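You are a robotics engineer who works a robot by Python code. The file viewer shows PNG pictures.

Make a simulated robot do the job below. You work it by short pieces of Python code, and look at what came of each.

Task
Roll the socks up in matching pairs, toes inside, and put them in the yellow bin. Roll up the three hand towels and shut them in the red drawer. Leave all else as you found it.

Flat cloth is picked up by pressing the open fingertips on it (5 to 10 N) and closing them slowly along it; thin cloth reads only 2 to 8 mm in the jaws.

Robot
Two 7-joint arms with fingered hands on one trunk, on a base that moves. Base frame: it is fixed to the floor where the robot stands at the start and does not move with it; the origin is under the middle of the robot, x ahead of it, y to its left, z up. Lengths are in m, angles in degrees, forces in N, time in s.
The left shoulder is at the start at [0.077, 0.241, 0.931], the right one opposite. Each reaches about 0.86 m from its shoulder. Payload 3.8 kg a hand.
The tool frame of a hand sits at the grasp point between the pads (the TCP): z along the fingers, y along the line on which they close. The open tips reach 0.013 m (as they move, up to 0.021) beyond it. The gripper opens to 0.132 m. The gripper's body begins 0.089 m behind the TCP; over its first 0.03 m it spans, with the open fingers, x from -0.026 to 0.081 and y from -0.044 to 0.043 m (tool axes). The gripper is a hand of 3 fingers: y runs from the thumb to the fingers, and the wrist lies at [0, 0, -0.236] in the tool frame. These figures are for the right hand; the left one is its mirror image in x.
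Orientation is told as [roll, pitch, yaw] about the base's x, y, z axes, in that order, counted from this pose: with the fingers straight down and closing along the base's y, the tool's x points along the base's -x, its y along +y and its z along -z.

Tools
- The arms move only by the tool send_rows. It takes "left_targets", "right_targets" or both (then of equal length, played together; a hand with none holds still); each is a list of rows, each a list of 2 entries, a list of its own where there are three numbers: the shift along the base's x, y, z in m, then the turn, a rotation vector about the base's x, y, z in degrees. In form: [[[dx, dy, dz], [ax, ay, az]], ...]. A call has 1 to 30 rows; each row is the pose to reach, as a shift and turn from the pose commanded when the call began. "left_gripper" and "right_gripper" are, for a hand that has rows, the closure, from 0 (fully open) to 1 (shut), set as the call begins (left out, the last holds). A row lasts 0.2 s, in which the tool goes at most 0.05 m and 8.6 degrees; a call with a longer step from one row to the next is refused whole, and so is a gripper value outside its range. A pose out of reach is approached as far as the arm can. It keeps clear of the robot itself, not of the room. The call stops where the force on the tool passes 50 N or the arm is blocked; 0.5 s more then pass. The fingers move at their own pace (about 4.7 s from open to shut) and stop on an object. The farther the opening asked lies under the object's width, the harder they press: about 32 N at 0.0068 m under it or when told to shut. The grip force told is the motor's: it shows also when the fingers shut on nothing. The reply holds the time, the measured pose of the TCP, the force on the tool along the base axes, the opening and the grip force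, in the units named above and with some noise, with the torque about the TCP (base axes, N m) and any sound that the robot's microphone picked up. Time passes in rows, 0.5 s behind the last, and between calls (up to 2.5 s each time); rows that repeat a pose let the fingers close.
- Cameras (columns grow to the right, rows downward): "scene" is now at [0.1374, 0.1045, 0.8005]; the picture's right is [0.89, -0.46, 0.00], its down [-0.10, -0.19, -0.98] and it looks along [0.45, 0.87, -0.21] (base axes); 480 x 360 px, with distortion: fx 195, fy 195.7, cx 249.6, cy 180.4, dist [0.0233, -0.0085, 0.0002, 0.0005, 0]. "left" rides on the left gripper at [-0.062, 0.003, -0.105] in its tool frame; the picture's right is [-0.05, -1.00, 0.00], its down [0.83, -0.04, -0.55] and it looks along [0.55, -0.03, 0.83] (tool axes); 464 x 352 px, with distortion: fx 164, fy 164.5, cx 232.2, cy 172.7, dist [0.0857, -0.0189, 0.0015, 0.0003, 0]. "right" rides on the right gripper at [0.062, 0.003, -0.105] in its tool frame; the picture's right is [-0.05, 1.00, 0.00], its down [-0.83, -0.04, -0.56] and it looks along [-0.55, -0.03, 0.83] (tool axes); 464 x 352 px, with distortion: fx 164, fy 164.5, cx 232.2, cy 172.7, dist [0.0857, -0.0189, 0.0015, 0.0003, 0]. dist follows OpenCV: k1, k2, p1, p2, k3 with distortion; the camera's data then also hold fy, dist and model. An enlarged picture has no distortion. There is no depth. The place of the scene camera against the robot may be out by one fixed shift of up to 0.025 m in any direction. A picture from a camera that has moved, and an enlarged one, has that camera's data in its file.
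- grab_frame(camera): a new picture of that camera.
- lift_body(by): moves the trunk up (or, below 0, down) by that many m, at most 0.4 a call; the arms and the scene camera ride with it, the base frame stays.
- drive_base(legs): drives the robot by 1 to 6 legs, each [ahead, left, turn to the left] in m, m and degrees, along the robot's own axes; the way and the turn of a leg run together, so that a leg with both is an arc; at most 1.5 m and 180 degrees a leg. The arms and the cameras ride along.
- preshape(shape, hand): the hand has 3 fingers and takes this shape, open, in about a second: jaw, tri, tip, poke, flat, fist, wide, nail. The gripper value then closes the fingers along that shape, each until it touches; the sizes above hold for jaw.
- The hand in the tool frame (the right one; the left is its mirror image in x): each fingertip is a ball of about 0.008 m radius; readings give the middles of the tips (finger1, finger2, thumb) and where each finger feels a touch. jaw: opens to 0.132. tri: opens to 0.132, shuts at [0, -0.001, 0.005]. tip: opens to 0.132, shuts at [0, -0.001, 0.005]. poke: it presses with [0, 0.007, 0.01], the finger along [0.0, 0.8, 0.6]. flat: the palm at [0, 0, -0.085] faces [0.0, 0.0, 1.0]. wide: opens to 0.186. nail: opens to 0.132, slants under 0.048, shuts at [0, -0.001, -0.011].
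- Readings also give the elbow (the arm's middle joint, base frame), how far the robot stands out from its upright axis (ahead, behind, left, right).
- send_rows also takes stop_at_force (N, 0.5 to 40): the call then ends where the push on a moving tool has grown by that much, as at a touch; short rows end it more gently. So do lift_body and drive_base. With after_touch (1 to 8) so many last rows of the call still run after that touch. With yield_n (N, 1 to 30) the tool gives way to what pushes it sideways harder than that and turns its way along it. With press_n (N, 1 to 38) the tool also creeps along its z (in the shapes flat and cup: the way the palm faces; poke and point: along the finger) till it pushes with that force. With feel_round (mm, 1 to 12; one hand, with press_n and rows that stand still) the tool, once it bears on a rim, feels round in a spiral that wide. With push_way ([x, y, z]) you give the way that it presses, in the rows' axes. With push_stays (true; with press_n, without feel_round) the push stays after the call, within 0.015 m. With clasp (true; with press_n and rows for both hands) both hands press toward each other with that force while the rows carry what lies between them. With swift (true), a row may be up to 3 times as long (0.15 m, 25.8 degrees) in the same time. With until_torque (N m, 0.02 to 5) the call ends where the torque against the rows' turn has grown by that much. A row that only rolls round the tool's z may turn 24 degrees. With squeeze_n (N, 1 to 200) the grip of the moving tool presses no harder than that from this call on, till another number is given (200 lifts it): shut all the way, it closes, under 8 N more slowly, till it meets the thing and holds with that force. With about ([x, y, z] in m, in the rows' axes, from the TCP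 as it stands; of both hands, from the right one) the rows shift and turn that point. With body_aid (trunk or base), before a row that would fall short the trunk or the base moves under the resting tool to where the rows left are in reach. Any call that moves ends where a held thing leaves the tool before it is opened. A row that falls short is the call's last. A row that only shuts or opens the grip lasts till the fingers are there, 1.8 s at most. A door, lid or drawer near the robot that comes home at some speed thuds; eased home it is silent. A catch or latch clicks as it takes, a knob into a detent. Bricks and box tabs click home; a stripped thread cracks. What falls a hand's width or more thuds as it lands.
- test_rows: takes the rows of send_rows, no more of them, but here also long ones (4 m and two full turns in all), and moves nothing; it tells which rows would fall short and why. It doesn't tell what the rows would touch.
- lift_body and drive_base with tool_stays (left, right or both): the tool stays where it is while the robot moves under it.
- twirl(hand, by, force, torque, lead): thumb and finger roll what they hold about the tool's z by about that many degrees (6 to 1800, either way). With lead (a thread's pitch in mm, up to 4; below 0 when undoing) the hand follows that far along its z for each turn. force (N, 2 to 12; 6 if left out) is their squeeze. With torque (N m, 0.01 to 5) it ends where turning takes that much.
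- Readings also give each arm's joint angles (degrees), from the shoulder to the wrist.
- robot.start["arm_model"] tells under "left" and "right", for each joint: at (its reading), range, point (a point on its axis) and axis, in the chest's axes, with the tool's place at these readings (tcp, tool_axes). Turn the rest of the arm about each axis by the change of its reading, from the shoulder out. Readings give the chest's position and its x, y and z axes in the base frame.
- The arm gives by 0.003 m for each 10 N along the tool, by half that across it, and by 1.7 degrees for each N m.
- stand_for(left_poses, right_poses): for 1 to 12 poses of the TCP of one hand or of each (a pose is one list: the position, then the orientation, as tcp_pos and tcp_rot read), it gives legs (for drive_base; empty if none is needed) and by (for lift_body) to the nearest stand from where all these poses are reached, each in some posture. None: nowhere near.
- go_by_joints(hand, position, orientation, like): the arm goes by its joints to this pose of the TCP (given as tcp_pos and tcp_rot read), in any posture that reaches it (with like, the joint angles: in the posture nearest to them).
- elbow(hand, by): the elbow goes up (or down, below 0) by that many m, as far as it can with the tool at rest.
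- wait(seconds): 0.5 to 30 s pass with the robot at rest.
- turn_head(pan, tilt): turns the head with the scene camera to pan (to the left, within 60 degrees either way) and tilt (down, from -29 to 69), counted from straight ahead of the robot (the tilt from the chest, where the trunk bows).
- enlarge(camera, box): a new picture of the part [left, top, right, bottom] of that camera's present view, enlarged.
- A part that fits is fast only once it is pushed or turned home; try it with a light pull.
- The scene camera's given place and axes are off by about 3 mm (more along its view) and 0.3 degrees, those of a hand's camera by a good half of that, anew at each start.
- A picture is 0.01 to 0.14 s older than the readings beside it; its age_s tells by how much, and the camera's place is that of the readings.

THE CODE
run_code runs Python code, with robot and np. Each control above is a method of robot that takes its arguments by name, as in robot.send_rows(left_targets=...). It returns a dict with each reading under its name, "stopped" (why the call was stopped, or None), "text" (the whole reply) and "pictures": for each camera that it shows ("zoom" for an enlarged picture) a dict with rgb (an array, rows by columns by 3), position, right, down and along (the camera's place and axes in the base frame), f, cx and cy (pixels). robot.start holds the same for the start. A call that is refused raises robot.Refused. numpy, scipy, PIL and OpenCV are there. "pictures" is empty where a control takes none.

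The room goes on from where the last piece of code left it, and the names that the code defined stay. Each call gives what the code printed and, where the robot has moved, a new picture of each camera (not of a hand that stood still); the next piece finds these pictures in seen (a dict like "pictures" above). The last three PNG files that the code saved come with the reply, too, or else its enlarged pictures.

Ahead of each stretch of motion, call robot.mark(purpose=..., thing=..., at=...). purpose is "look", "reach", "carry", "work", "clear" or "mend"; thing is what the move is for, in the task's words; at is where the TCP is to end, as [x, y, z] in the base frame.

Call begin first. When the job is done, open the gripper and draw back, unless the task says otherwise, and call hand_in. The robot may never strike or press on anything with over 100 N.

Request:
begin()

```text
The code runs in /workdir/runs/start0.
time: 0.0
left_tcp_pos: [0.2944, 0.4158, 0.8109]
left_tcp_rot: [0.1, -0.1, 0.3]
left_ft_force: [0.0, 0.0, 0.0]
left_torque: [0.0, 0.0, 0.0]
left_opening: 0.1318
left_grip_force: 0.2
left_shape: jaw
left_fingertips: [[-0.0129, 0.0735, 0.0048], [0.0116, 0.0739, 0.0057], [-0.0002, -0.0754, 0.0042]]
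left_joint angles: [-46.0, 84.0, 99.5, 133.2, -68.6, 97.2, -56.1]
left_elbow: [0.0338, 0.555, 0.9989]
right_tcp_pos: [0.4368, 0.0037, 0.8488]
right_tcp_rot: [0.2, -0.3, 0.0]
right_ft_force: [0.0, 0.0, 0.0]
right_torque: [0.0, 0.0, 0.0]
right_opening: 0.1318
right_grip_force: 0.0
right_shape: jaw
right_fingertips: [[0.0117, 0.0741, 0.0053], [-0.0122, 0.0743, 0.0045], [0.0, -0.0754, 0.0033]]
right_joint angles: [141.1, 46.9, -72.1, 105.4, 110.2, -96.2, 1.7]
right_elbow: [0.417, -0.2921, 1.0421]
trunk travel left (down, up): [-0.223, 0.259]
robot x, y, heading: [0.0025, 0.0017, -0.1]
stands out: [0.5, 0.3, 0.63, 0.35]
chest position: [0.0695, 0.0001, 0.9296]
chest axes: [[0.8003, 0.0, -0.5996], [0.0, 1.0, 0.0], [0.5996, 0.0, 0.8003]]
head pan, tilt: [62.6, 12.3]
at 0 s; pictures: scene, right, left
```

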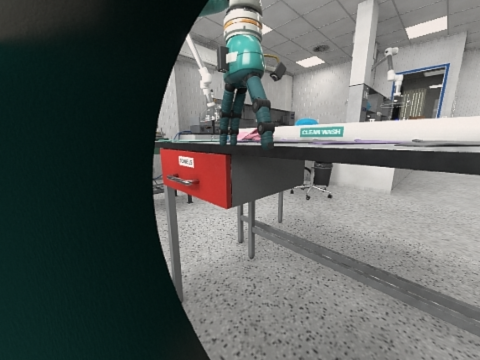

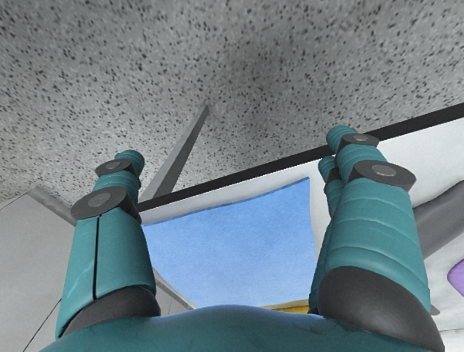

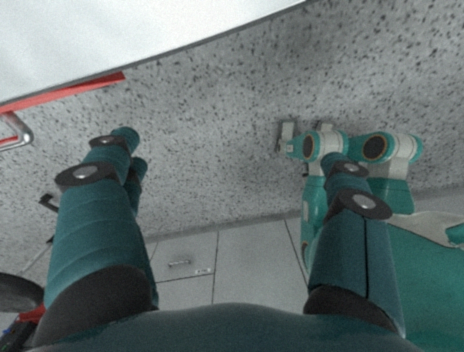

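```python
s=robot.start
for k,v in s.items():
    if k!='pictures': print(k, v)
for c,p in s['pictures'].items():
    print(c,{k:(v if k!='rgb' else v.shape) for k,v in p.items()})
print([m for m in dir(robot) if not m.startswith('_')])
import time
```

```text
stopped None
text time: 0.0
left_tcp_pos: [0.2944, 0.4158, 0.8109]
left_tcp_rot: [0.1, -0.1, 0.3]
left_ft_force: [0.0, 0.0, 0.0]
left_torque: [0.0, 0.0, 0.0]
left_opening: 0.1318
left_grip_force: 0.2
left_shape: jaw
left_fingertips: [[-0.0129, 0.0735, 0.0048], [0.0116, 0.0739, 0.0057], [-0.0002, -0.0754, 0.0042]]
left_joint angles: [-46.0, 84.0, 99.5, 133.2, -68.6, 97.2, -56.1]
left_elbow: [0.0338, 0.555, 0.9989]
right_tcp_pos: [0.4368, 0.0037, 0.8488]
right_tcp_rot: [0.2, -0.3, 0.0]
right_ft_force: [0.0, 0.0, 0.0]
right_torque: [0.0, 0.0, 0.0]
right_opening: 0.1318
right_grip_force: 0.0
right_shape: jaw
right_fingertips: [[0.0117, 0.0741, 0.0053], [-0.0122, 0.0743, 0.0045], [0.0, -0.0754, 0.0033]]
right_joint angles: [141.1, 46.9, -72.1, 105.4, 110.2, -96.2, 1.7]
right_elbow: [0.417, -0.2921, 1.0421]
trunk travel left (down, up): [-0.223, 0.259]
robot x, y, heading: [0.0025, 0.0017, -0.1]
stands out: [0.5, 0.3, 0.63, 0.35]
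chest position: [0.0695, 0.0001, 0.9296]
chest axes: [[0.8003, 0.0, -0.5996], [0.0, 1.0, 0.0], [0.5996, 0.0, 0.8003]]
head pan, tilt: [62.6, 12.3]
time 0.0
left_tcp_pos [0.2944, 0.4158, 0.8109]
left_tcp_rot [0.1, -0.1, 0.3]
left_ft_force [0.0, 0.0, 0.0]
left_torque [0.0, 0.0, 0.0]
left_opening 0.1318
left_grip_force 0.2
left_shape jaw
left_fingertips [[-0.0129, 0.0735, 0.0048], [0.0116, 0.0739, 0.0057], [-0.0002, -0.0754, 0.0042]]
left_joint angles [-46.0, 84.0, 99.5, 133.2, -68.6, 97.2, -56.1]
left_elbow [0.0338, 0.555, 0.9989]
right_tcp_pos [0.4368, 0.0037, 0.8488]
right_tcp_rot [0.2, -0.3, 0.0]
right_ft_force [0.0, 0.0, 0.0]
right_torque [0.0, 0.0, 0.0]
right_opening 0.1318
right_grip_force 0.0
right_shape jaw
right_fingertips [[0.0117, 0.0741, 0.0053], [-0.0122, 0.0743, 0.0045], [0.0, -0.0754, 0.0033]]
right_joint angles [141.1, 46.9, -72.1, 105.4, 110.2, -96.2, 1.7]
right_elbow [0.417, -0.2921, 1.0421]
trunk travel left (down, up) [-0.223, 0.259]
robot x, y, heading [0.0025, 0.0017, -0.1]
stands out [0.5, 0.3, 0.63, 0.35]
chest position [0.0695, 0.0001, 0.9296]
chest axes [[0.8003, 0.0, -0.5996], [0.0, 1.0, 0.0], [0.5996, 0.0, 0.8003]]
head pan, tilt [62.6, 12.3]
arm_model {'left': {'at': [-46.01, 84.01, 99.52, 133.23, -68.64, 97.24, -56.15], 'range': [[-66.0, 170.0], [-23.0, 147.0], [-147.0, 147.0], [2.0, 144.0], [-164.0, 164.0], [-115.0, 115.0], [-172.0, 172.0]], 'point': [[0.02, 0.1739, 0.0], [0.0053, 0.2411, 0.006], [-0.0221, 0.3338, 0.007], [-0.0701, 0.5547, 0.0339], [-0.0095, 0.5262, 0.1078], [0.109, 0.4153, 0.2287], [0.142, 0.4154, 0.1848]], 'axis': [[0.0, -0.9553, -0.2955], [0.6946, 0.2126, -0.6873], [0.2832, -0.959, -0.0104], [0.7943, 0.2407, -0.5578], [-0.5855, 0.5479, -0.5975], [0.44, 0.8338, 0.3333], [-0.6016, -0.0018, 0.7988]], 'slides': [False, False,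 False, False, False, False, False], 'tcp': [0.2511, 0.4158, 0.0399], 'tool_axes': [[-0.7988, -0.0061, -0.6016], [-0.006, 1.0, -0.0022], [0.6016, 0.0018, -0.7988]]}, 'right': {'at': [141.06, 46.89, -72.09, 105.44, 110.19, -96.15, 1.7], 'range': [[-66.0, 170.0], [-23.0, 147.0], [-147.0, 147.0], [2.0, 144.0], [-164.0, 164.0], [-115.0, 115.0], [-172.0, 172.0]], 'point': [[0.02, -0.1739, 0.0], [0.0328, -0.2322, 0.0346], [0.0856, -0.2587, 0.1112], [0.2105, -0.2922, 0.2985], [0.218, -0.1979, 0.33], [0.1997, 0.0032, 0.3441], [0.2329, 0.0034, 0.3002]], 'axis': [[0.0, -0.9553, 0.2955], [0.7778, -0.1857, -0.6005], [0.546, -0.2737, 0.7918], [-0.8359, -0.1135, 0.5371], [-0.0903, 0.9935, 0.0695], [0.7967, 0.0302, 0.6036], [0.6038, 0.0028, -0.7971]], 'slides': [False, False, False, False, False, False, False], 'tcp': [0.3424, 0.0039, 0.1557], 'tool_axes': [[-0.7971, -0.0005, -0.6039], [-0.0021, 1.0, 0.0019], [0.6038, 0.0028, -0.7971]]}}
scene {'position': array([0.1374, 0.1045, 0.8005]), 'right': array([ 0.8879, -0.46  ,  0.    ]), 'down': array([-0.0979, -0.1889, -0.9771]), 'along': array([ 0.4494,  0.8676, -0.2128]), 'f': 195.0, 'cx': 249.6, 'cy': 180.4, 'fy': 195.7, 'dist': array([ 0.0233, -0.0085,  0.0002,  0.0005,  0.    ]), 'model': 'radial', 'age_s': 0.041, 'rgb': (360, 480, 3)}
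right {'position': array([0.3753, 0.0067, 0.9532]), 'right': array([0.0509, 0.9987, 0.0035]), 'down': array([ 0.8271, -0.0441,  0.5605]), 'along': array([ 0.5599, -0.0257, -0.8281]), 'f': 164.0, 'cx': 232.2, 'cy': 172.7, 'fy': 164.5, 'dist': array([ 0.0857, -0.0189,  0.0015,  0.0003,  0.    ]), 'model': 'radial', 'age_s': 0.031, 'rgb': (352, 464, 3)}
left {'position': array([0.3555, 0.4195, 0.9172]), 'right': array([ 0.0585, -0.9983, -0.0021]), 'down': array([-0.8324, -0.05  ,  0.5519]), 'along': array([-0.551 , -0.0306, -0.8339]), 'f': 164.0, 'cx': 232.2, 'cy': 172.7, 'fy': 164.5, 'dist': array([ 0.0857, -0.0189,  0.0015,  0.0003,  0.    ]), 'model': 'radial', 'age_s': 0.026, 'rgb': (352, 464, 3)}
['Refused', 'start']
at 0 s; pictures: none, as the robot has not moved
```

```python
from PIL import Image
import cv2
robot.mark(purpose="look", thing="the table with socks and towels", at=[0.4368,0.0037,0.8488])
r=robot.turn_head(pan=10, tilt=0)
print(r['text'])
for c,p in r['pictures'].items():
    print(c,{k:(v if k!='rgb' else v.shape) for k,v in p.items()})
```

```text
time: 1.6
left_tcp_pos: [0.2944, 0.4158, 0.8109]
left_tcp_rot: [0.1, -0.1, 0.3]
left_ft_force: [-0.1, -0.2, 0.0]
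left_torque: [0.04, -0.01, 0.0]
left_opening: 0.1318
left_grip_force: 0.1
left_shape: jaw
left_fingertips: [[-0.0129, 0.0735, 0.0048], [0.0116, 0.0739, 0.0057], [-0.0002, -0.0754, 0.0042]]
left_joint angles: [-46.0, 84.0, 99.5, 133.2, -68.6, 97.2, -56.1]
left_elbow: [0.0338, 0.555, 0.9989]
right_tcp_pos: [0.4369, 0.0037, 0.8488]
right_tcp_rot: [0.2, -0.3, 0.0]
right_ft_force: [-0.1, -0.1, 0.2]
right_torque: [0.01, -0.01, 0.01]
right_opening: 0.1318
right_grip_force: 0.1
right_shape: jaw
right_fingertips: [[0.0117, 0.0741, 0.0053], [-0.0122, 0.0743, 0.0045], [0.0, -0.0754, 0.0033]]
right_joint angles: [141.1, 46.9, -72.1, 105.4, 110.2, -96.2, 1.7]
right_elbow: [0.417, -0.2921, 1.0421]
trunk travel left (down, up): [-0.223, 0.259]
robot x, y, heading: [0.0025, 0.0017, -0.1]
stands out: [0.5, 0.3, 0.63, 0.35]
chest position: [0.0695, 0.0001, 0.9296]
chest axes: [[0.8003, 0.0, -0.5996], [0.0, 1.0, 0.0], [0.5996, 0.0, 0.8003]]
head pan, tilt: [10.0, 23.0]
cut short: leg 1
at 2 s; pictures: scene
```

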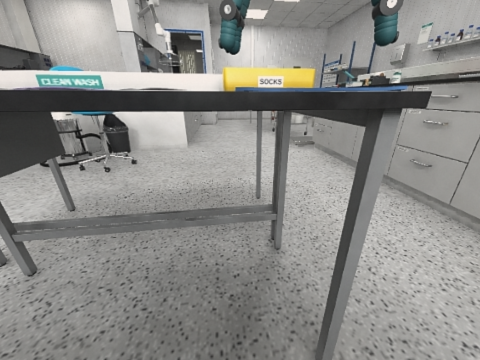

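```python
def cam(p): return {k:(np.round(v,4).tolist() if k!='rgb' and hasattr(v,'shape') else v) for k,v in p.items() if k!='rgb'}
print(cam(seen['scene']))
robot.mark(purpose="look", thing="the table with socks and towels", at=[0.4368,0.0037,1.10])
r=robot.lift_body(by=0.255)
print(r['text'])
p=robot.grab_frame(camera='scene')
print(cam(p['pictures']['scene']))
```

```text
{'position': [0.1971, 0.0201, 0.7786], 'right': [0.174, -0.9847, 0.0], 'down': [-0.3848, -0.068, -0.9205], 'along': [0.9064, 0.1602, -0.3908], 'f': 195.0, 'cx': 249.6, 'cy': 180.4, 'fy': 195.7, 'dist': [0.0233, -0.0085, 0.0002, 0.0005, 0.0], 'model': 'radial', 'age_s': 0.023}
time: 5.4
left_tcp_pos: [0.2948, 0.4159, 1.0646]
left_tcp_rot: [0.1, -0.2, 0.3]
left_ft_force: [-0.1, 0.0, 0.0]
left_torque: [-0.01, -0.01, 0.0]
left_opening: 0.1318
left_grip_force: 0.1
left_shape: jaw
left_fingertips: [[-0.0129, 0.0735, 0.0048], [0.0116, 0.0739, 0.0057], [-0.0002, -0.0754, 0.0042]]
left_joint angles: [-12.2, 102.1, 35.9, 120.3, -71.5, 96.9, -55.9]
left_elbow: [0.034, 0.5562, 1.255]
right_tcp_pos: [0.4377, 0.0037, 1.1016]
right_tcp_rot: [0.1, 0.0, 0.3]
right_ft_force: [-0.1, -0.2, 0.3]
right_torque: [0.02, -0.02, -0.01]
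right_opening: 0.1318
right_grip_force: 0.0
right_shape: jaw
right_fingertips: [[0.0117, 0.0741, 0.0053], [-0.0122, 0.0743, 0.0045], [0.0, -0.0754, 0.0033]]
right_joint angles: [102.0, 32.1, -58.0, 86.2, 96.8, -106.6, -12.8]
right_elbow: [0.3469, -0.2681, 1.249]
trunk travel left (down, up): [-0.478, 0.004]
robot x, y, heading: [0.0026, 0.0017, -0.1]
stands out: [0.49, 0.28, 0.63, 0.34]
chest position: [-0.0138, 0.0004, 1.1809]
chest axes: [[0.9901, -0.0001, -0.1404], [0.0001, 1.0, -0.0002], [0.1404, 0.0002, 0.9901]]
head pan, tilt: [10.0, 23.0]
{'position': [0.2226, 0.0203, 1.0646], 'right': [0.1739, -0.9848, 0.0001], 'down': [-0.3853, -0.0681, -0.9203], 'along': [0.9063, 0.16, -0.3913], 'f': 195.0, 'cx': 249.6, 'cy': 180.4, 'fy': 195.7, 'dist': [0.0233, -0.0085, 0.0002, 0.0005, 0.0], 'model': 'radial', 'age_s': 0.029}
at 5 s; pictures: scene, right, left
```

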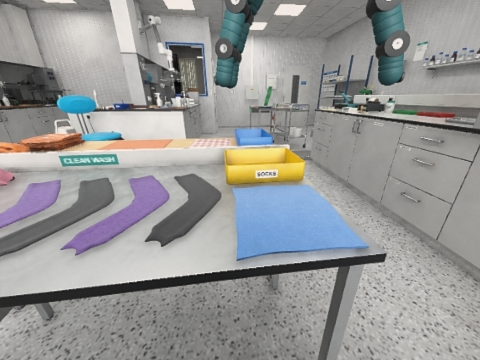

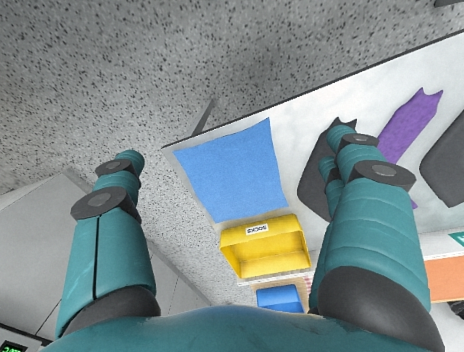

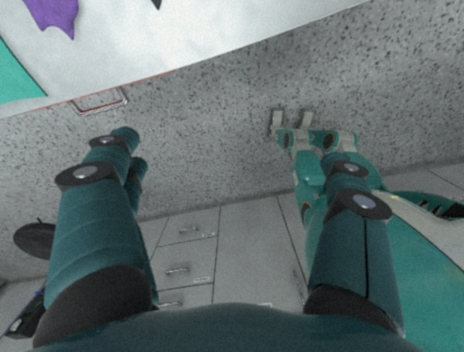

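```python
P1=seen['scene']; R1=seen['right']; L1=seen['left']
z1=robot.enlarge(camera='scene', box=[0,110,400,330])['pictures']['zoom']
robot.mark(purpose="look", thing="the table with socks and towels", at=[0.4377,0.0037,1.10])
r=robot.turn_head(pan=50, tilt=25)
print(r['text'])
P2=r['pictures']['scene']
print(cam(P2))
z2=robot.enlarge(camera='scene', box=[80,100,480,340])['pictures']['zoom']
print(z1['rgb'].shape, cam(z1))
Image.fromarray(z1['rgb']).save('z1.png');Image.fromarray(z2['rgb']).save('z2.png')
```

```text
time: 6.8
left_tcp_pos: [0.2944, 0.4158, 1.0656]
left_tcp_rot: [0.1, 0.0, 0.3]
left_ft_force: [-0.1, 0.2, 0.0]
left_torque: [-0.04, -0.01, 0.0]
left_opening: 0.1318
left_grip_force: 0.0
left_shape: jaw
left_fingertips: [[-0.0129, 0.0735, 0.0048], [0.0116, 0.0739, 0.0057], [-0.0002, -0.0754, 0.0042]]
left_joint angles: [-12.2, 102.4, 35.8, 120.1, -71.3, 96.9, -56.0]
left_elbow: [0.0341, 0.5549, 1.257]
right_tcp_pos: [0.4369, 0.0034, 1.1034]
right_tcp_rot: [0.1, -0.2, 0.3]
right_ft_force: [-0.2, 0.0, 0.0]
right_torque: [-0.01, -0.04, 0.0]
right_opening: 0.1318
right_grip_force: 0.0
right_shape: jaw
right_fingertips: [[0.0117, 0.0741, 0.0053], [-0.0122, 0.0743, 0.0045], [0.0, -0.0754, 0.0033]]
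right_joint angles: [102.1, 32.2, -58.0, 86.3, 96.8, -106.6, -12.7]
right_elbow: [0.346, -0.268, 1.2501]
trunk travel left (down, up): [-0.478, 0.004]
robot x, y, heading: [0.0025, 0.0017, -0.1]
stands out: [0.48, 0.28, 0.63, 0.34]
chest position: [-0.0144, -0.0, 1.1806]
chest axes: [[0.9902, 0.0, -0.1397], [0.0, 1.0, 0.0], [0.1397, 0.0, 0.9902]]
head pan, tilt: [45.8, 25.1]
cut short: leg 1
Traceback (most recent call last):
  File "code4", line 7, in <module>
    P2=r['pictures']['scene']
       ~~~~~~~~~~~~~^^^^^^^^^
KeyError: 'scene'
at 7 s; pictures: scene, 007_zoom.png
```

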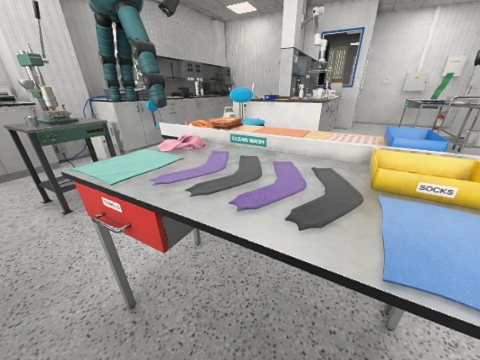

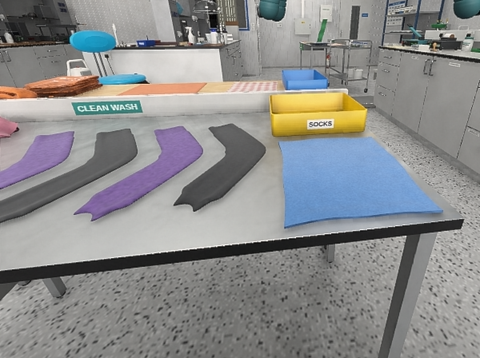

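```python
P2=seen['scene']; print(cam(P2))
def zoom(camera,box,name=None,scale=2):
    z=robot.enlarge(camera=camera, box=box)['pictures']['zoom']
    if name:
        im=Image.fromarray(z['rgb']); im=im.resize((int(im.width*scale),int(im.height*scale)),Image.LANCZOS); im.save(name)
    return z
za=zoom('scene',[50,110,230,245],'za.png')
zb=zoom('scene',[140,120,380,300],'zb.png')
zc=zoom('scene',[140,110,230,177],'zc.png')
print(za['rgb'].shape,cam(za))
```

```text
{'position': [0.1883, 0.0822, 1.0607], 'right': [0.7163, -0.6977, 0.0], 'down': [-0.2955, -0.3033, -0.9059], 'along': [0.6321, 0.6489, -0.4235], 'f': 195.0, 'cx': 249.6, 'cy': 180.4, 'fy': 195.7, 'dist': [0.0233, -0.0085, 0.0002, 0.0005, 0.0], 'model': 'radial', 'age_s': 0.02}
(358, 480, 3) {'position': [0.1883, 0.0822, 1.0607], 'right': [0.7163, -0.6977, 0.0], 'down': [-0.2955, -0.3033, -0.9059], 'along': [0.6321, 0.6489, -0.4235], 'f': 521.1, 'cx': 529.3, 'cy': 186.8, 'age_s': 0.02}
at 7 s; pictures: za.png, zb.png, zc.png
```

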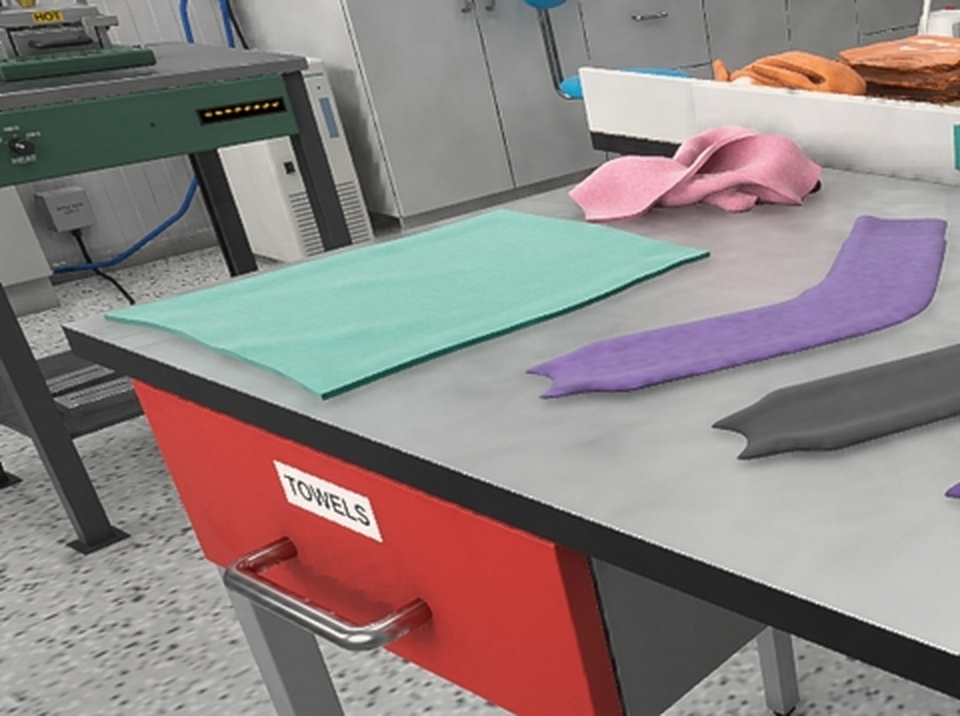

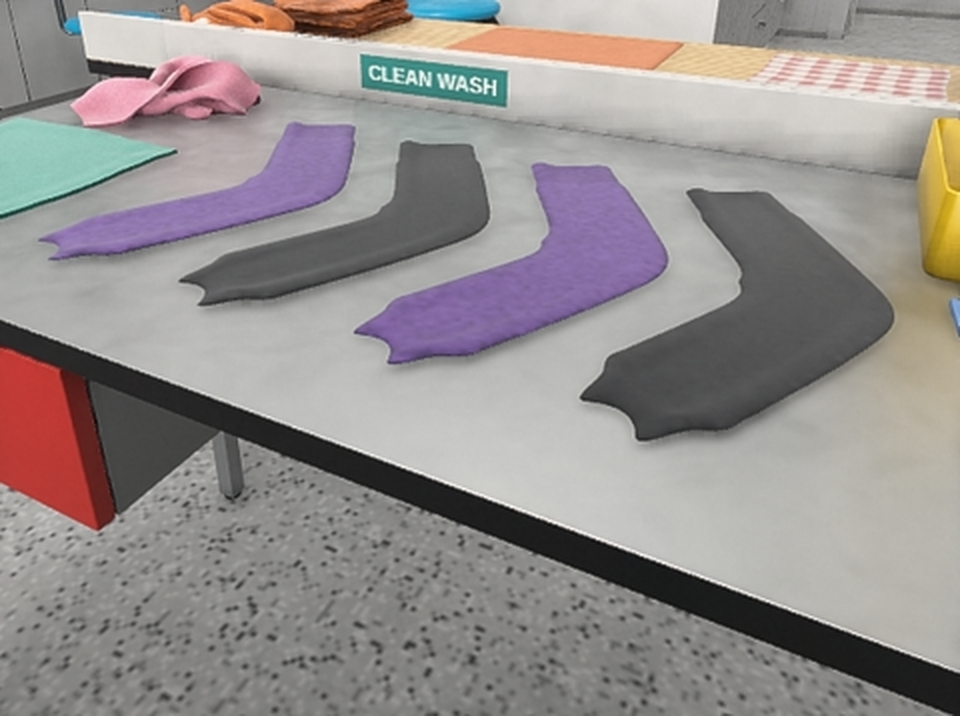

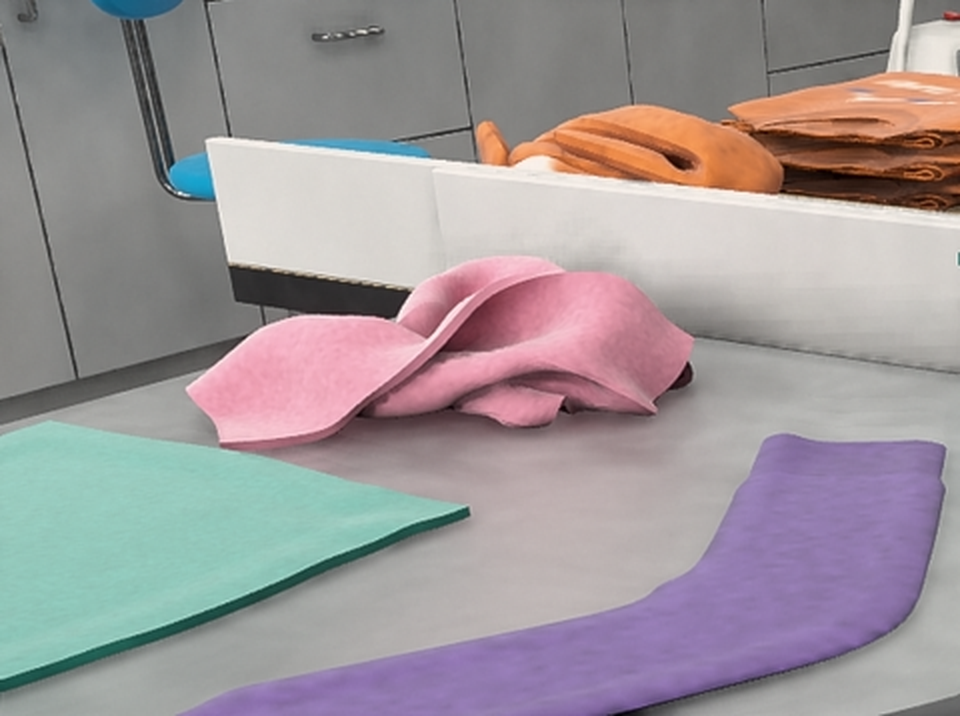

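```python
def ray(p,u,v):
    f=p['f']; fy=p.get('fy',f)
    if p.get('dist') is not None:
        K=np.array([[f,0,p['cx']],[0,fy,p['cy']],[0,0,1.]])
        xy=cv2.undistortPointsIter(np.array([[[u,v]]],float),K,np.array(p['dist'],float),None,None,(cv2.TERM_CRITERIA_COUNT|cv2.TERM_CRITERIA_EPS,100,1e-10))[0,0]
    else: xy=((u-p['cx'])/f,(v-p['cy'])/fy)
    d=np.array(p['along'])+xy[0]*np.array(p['right'])+xy[1]*np.array(p['down'])
    return np.array(p['position'],float),d/np.linalg.norm(d)
def onz(p,u,v,z):
    o,d=ray(p,u,v); return o+d*(z-o[2])/d[2]
def tri(obs):
    A=np.zeros((3,3));b=np.zeros(3);rs=[ray(*o) for o in obs]
    for o,d in rs:
        M=np.eye(3)-np.outer(d,d);A+=M;b+=M@o
    x=np.linalg.solve(A,b)
    return np.round(x,4),[round(float(np.linalg.norm((np.eye(3)-np.outer(d,d))@(x-o))),4) for o,d in rs]
def proj(p,X):
    X=np.asarray(X,float);D=X-np.array(p['position'])
    z=D@np.array(p['along']);x=D@np.array(p['right'])/z;y=D@np.array(p['down'])/z
    bad=(z<=0.01)|(x*x+y*y>3.3)
    if p.get('dist') is not None:
        k1,k2,p1,p2,k3=p['dist'];r2=x*x+y*y;k=1+k1*r2+k2*r2*r2+k3*r2**3
        x,y=x*k+2*p1*x*y+p2*(r2+2*x*x),y*k+p1*(r2+2*y*y)+2*p2*x*y
    u=p['cx']+p['f']*x;v=p['cy']+p.get('fy',p['f'])*y
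    return np.where(bad,-1e4,u),np.where(bad,-1e4,v)
print('corner',tri([(P1,385,254),(R1,162,148)]))
print('blue near-left',tri([(P1,237,259),(R1,269,117),(P2,384,280)]))
print('blue near-right',tri([(P1,368,245),(R1,174,151)]))
print('blue far-left',tri([(P1,232,188),(R1,289,207),(P2,378,196)]))
Image.fromarray(R1['rgb']).resize((1392,1056),Image.LANCZOS).save('a.png')
Image.fromarray(P1['rgb']).resize((1440,1080),Image.LANCZOS).save('b.png')
```

```text
corner (array([ 0.5725, -0.1979,  0.774 ]), [0.0035, 0.0035])
blue near-left (array([0.4955, 0.0917, 0.7843]), [0.001, 0.0018, 0.0028])
blue near-right (array([ 0.576 , -0.1629,  0.7883]), [0.0017, 0.0017])
blue far-left (array([0.824 , 0.1881, 0.7712]), [0.0013, 0.0051, 0.0063])
at 7 s; pictures: a.png, b.png
```

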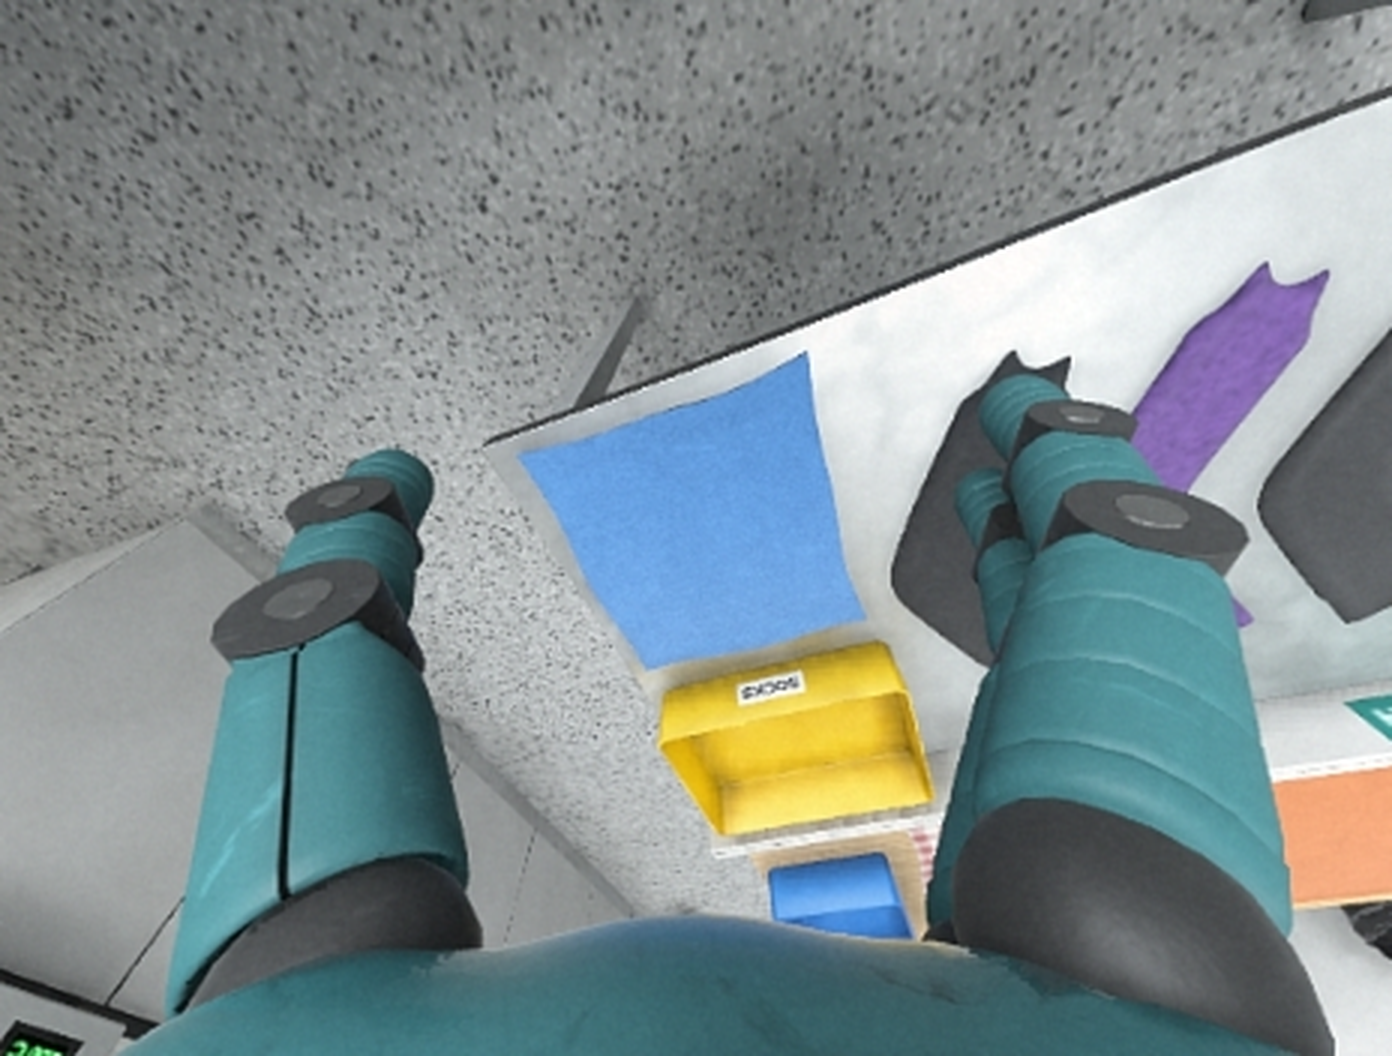

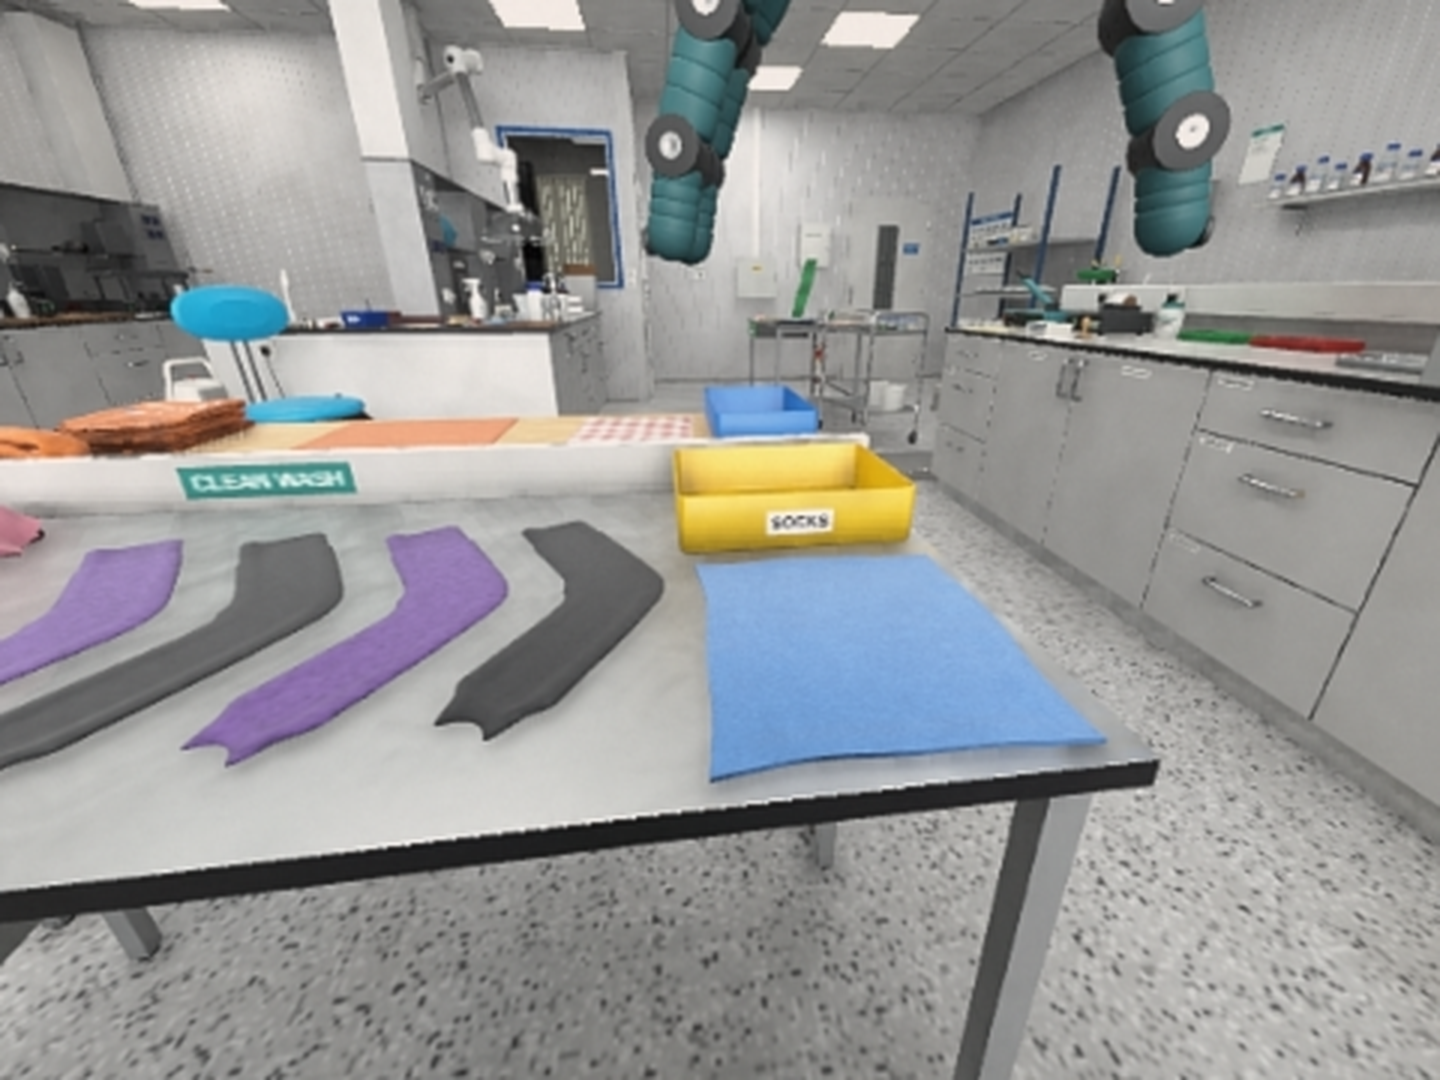

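```python
R0=robot.start['pictures']['right']; L0=robot.start['pictures']['left']; P0=robot.start['pictures']['scene']
print('blue near-left R0,R1',tri([(R0,308.5,177.5),(R1,269,117.3)]))
print('blue near-left P1,P2',tri([(P1,237,259.3),(P2,384,280)]))
def ortho(p,z,xr,yr,res=0.001,grid=0.05,name=None,F=None,pts=None):
    # picture: up=+x, left=+y, optionally in frame F=(origin xy, heading deg)
    xs=np.arange(xr[1],xr[0],-res);ys=np.arange(yr[1],yr[0],-res)
    Y,X=np.meshgrid(ys,xs)
    if F is not None:
        c,s=np.cos(np.radians(F[2])),np.sin(np.radians(F[2]))
        X,Y=F[0]+c*X-s*Y,F[1]+s*X+c*Y
    u,v=proj(p,np.stack([X,Y,np.full_like(X,z)],-1))
    im=cv2.remap(np.ascontiguousarray(p['rgb']),u.astype(np.float32),v.astype(np.float32),cv2.INTER_CUBIC)
    if grid:
        ov=im.copy()
        for gx in np.arange(np.ceil(xr[0]/grid)*grid,xr[1],grid):
            r_=int(round((xr[1]-gx)/res));cv2.line(ov,(0,r_),(im.shape[1],r_),(255,255,0),1)
        for gy in np.arange(np.ceil(yr[0]/grid)*grid,yr[1],grid):
            c_=int(round((yr[1]-gy)/res));cv2.line(ov,(c_,0),(c_,im.shape[0]),(255,255,0),1)
        im=cv2.addWeighted(im,0.7,ov,0.3,0)
        for gx in np.arange(np.ceil(xr[0]/grid)*grid,xr[1],grid):
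            r_=int(round((xr[1]-gx)/res));cv2.putText(im,'%.2f'%gx,(2,r_-2),cv2.FONT_HERSHEY_SIMPLEX,0.4,(255,0,0),1)
        for gy in np.arange(np.ceil(yr[0]/grid)*grid,yr[1],grid):
            c_=int(round((yr[1]-gy)/res));cv2.putText(im,'%.2f'%gy,(c_-14,12),cv2.FONT_HERSHEY_SIMPLEX,0.4,(255,0,0),1)
    if pts is not None:
        for q in pts: cv2.circle(im,(int(round((yr[1]-q[1])/res)),int(round((xr[1]-q[0])/res))),4,(255,0,0),1)
    if name: Image.fromarray(im).save(name)
    return im
_=ortho(P2,0.785,(0.0,1.2),(-0.3,1.6),res=0.0015,grid=0.1,name='a.png')
_=ortho(R1,0.775,(0.0,1.2),(-0.3,1.6),res=0.0015,grid=0.1,name='b.png')
_=ortho(P1,0.785,(0.0,1.2),(-0.3,1.6),res=0.0015,grid=0.1,name='c.png')
```

```text
blue near-left R0,R1 (array([0.4943, 0.0913, 0.7939]), [0.0003, 0.0003])
blue near-left P1,P2 (array([0.484 , 0.0893, 0.7945]), [0.0011, 0.0011])
at 7 s; pictures: a.png, b.png, c.png
```

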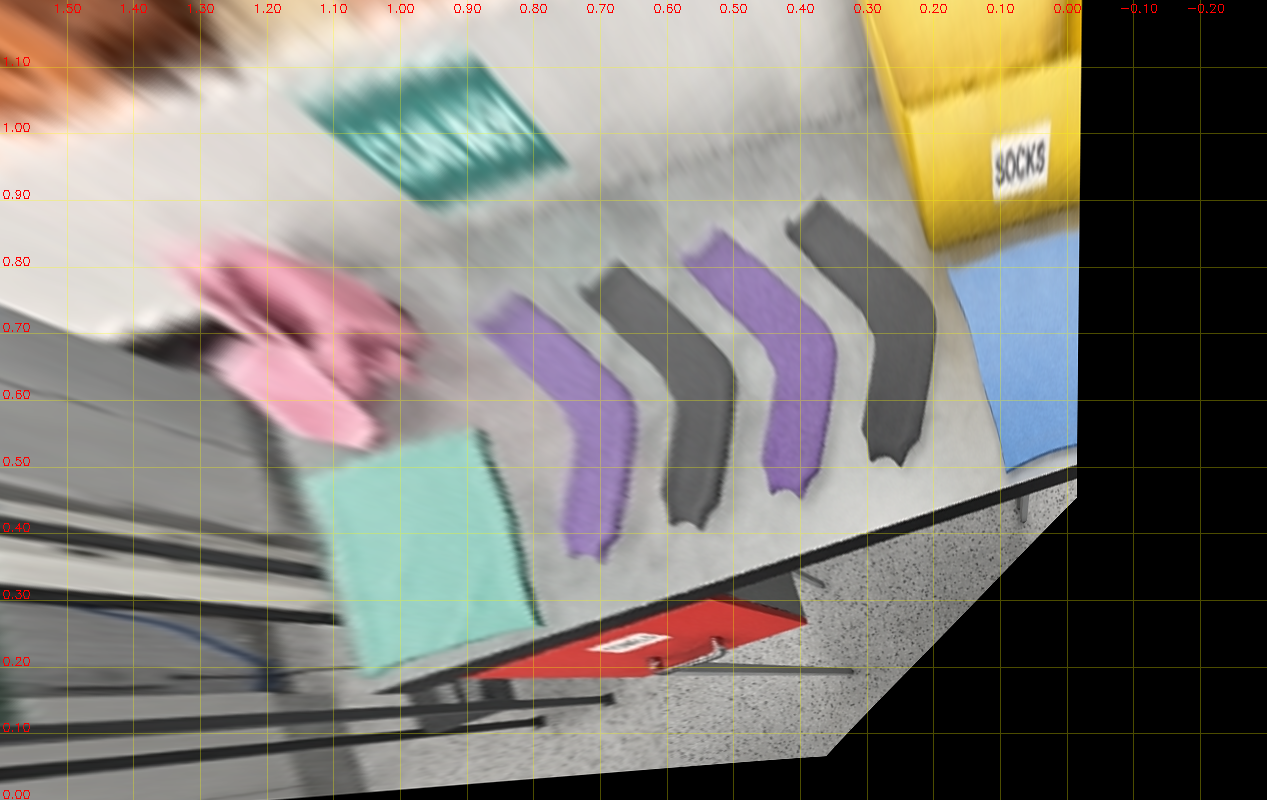

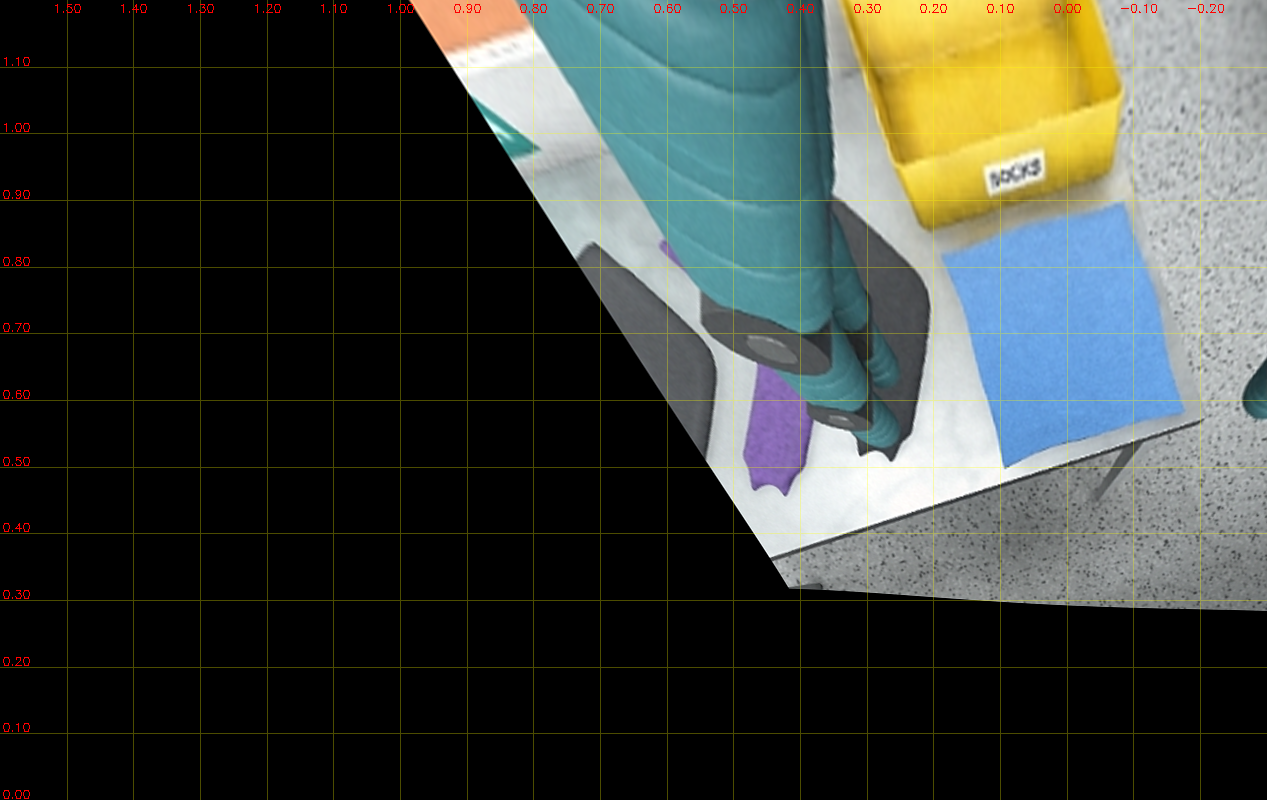

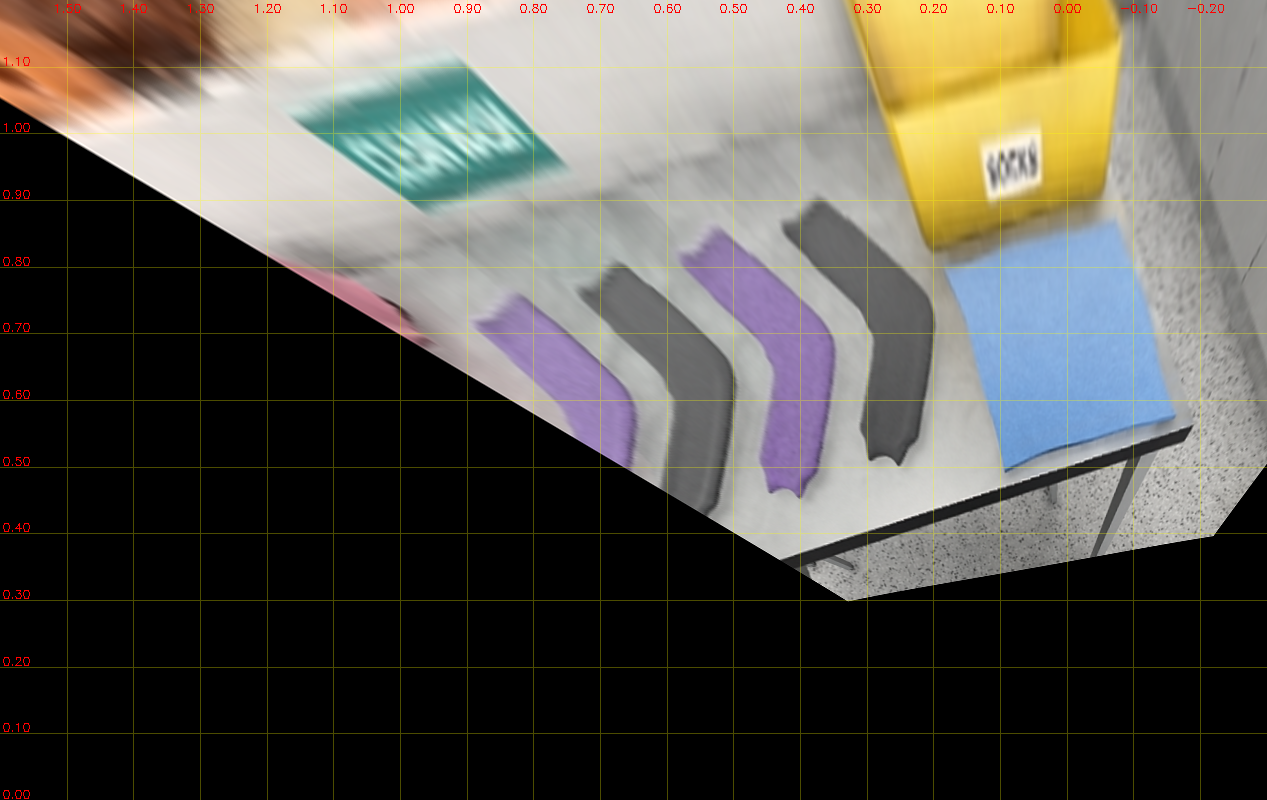

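```python
z=zoom('scene',[275,185,355,245],'a.png')
z=zoom('scene',[260,150,340,210],'b.png')
z=zoom('right',[250,90,370,180],'c.png')
```

```text
at 7 s; pictures: a.png, b.png, c.png
```

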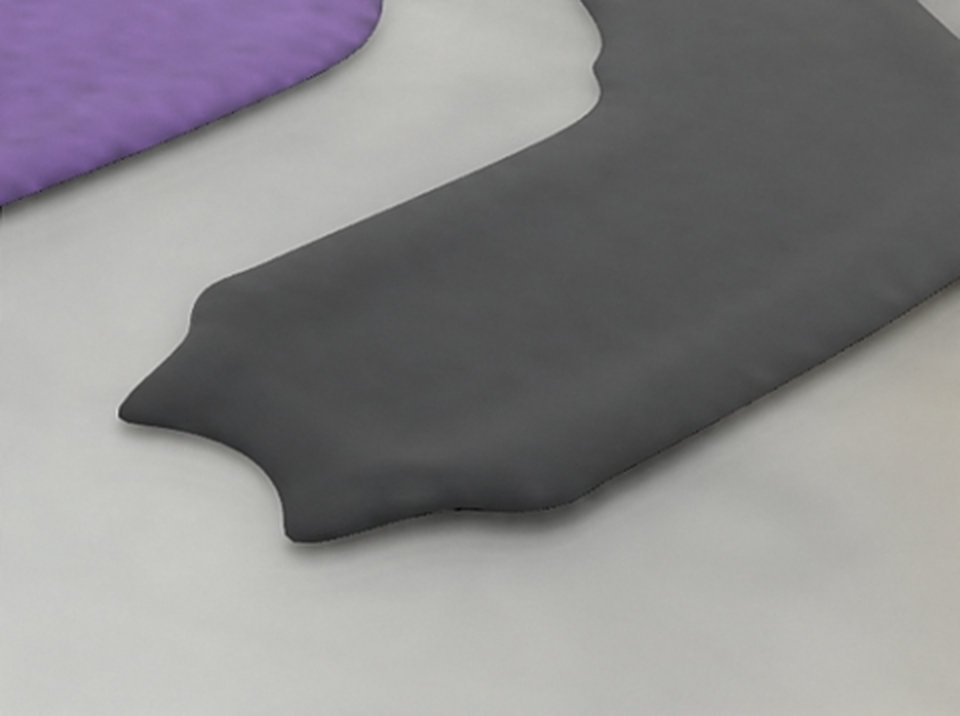

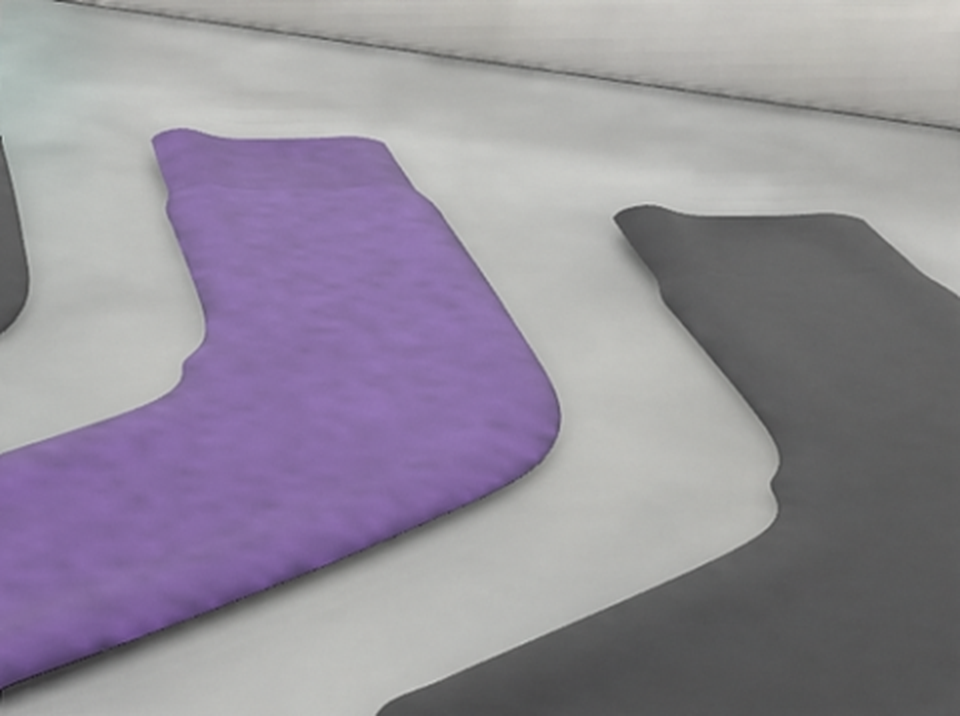

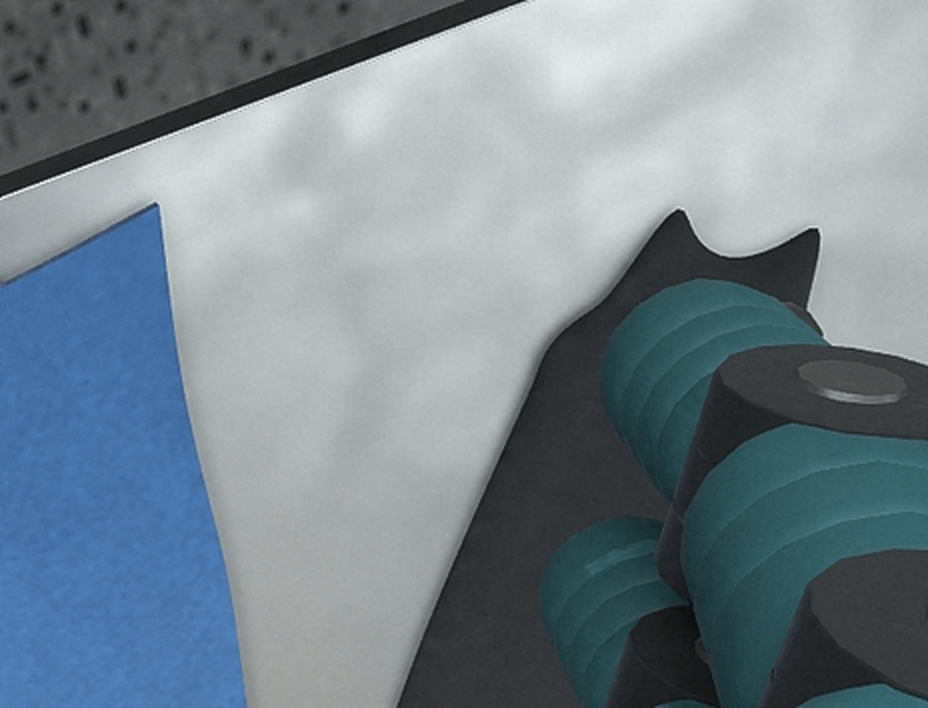

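```python
z=zoom('left',[240,60,464,300],'a.png')
# table edge from R1 and P2
zt=0.785
e1=onz(R1,162.5,148,zt); e2=onz(R1,463,31.7,zt); print(e1,e2,np.degrees(np.arctan2(-(e2-e1)[0],(e2-e1)[1])))
e3=onz(P2,62,171,zt); e4=onz(P2,479,327,zt); print(e3,e4,np.degrees(np.arctan2(-(e3-e4)[0],(e3-e4)[1])))
TF=(0.562,-0.192,17.8)
_=ortho(P2,0.79,(-0.15,0.7),(-0.05,1.4),res=0.001,grid=0.05,name='b.png',F=TF)
print(robot.stand_for(right_poses=[[[0.85,0.4,0.79],[0,0,18]]]))
```

```text
[ 0.56698977 -0.19495744  0.785     ] [0.3644882  0.43528076 0.785     ] 17.812709429951298
[0.16341965 1.04337196 0.785     ] [ 0.50236965 -0.01444361  0.785     ] 17.766730740098712
Traceback (most recent call last):
  File "code9", line 9, in <module>
    print(robot.stand_for(right_poses=[[[0.85,0.4,0.79],[0,0,18]]]))
          ~~~~~~~~~~~~~~~^^^^^^^^^^^^^^^^^^^^^^^^^^^^^^^^^^^^^^^^^^
Refused: a pose must be a list of 6 entries
at 7 s; pictures: a.png, b.png
```

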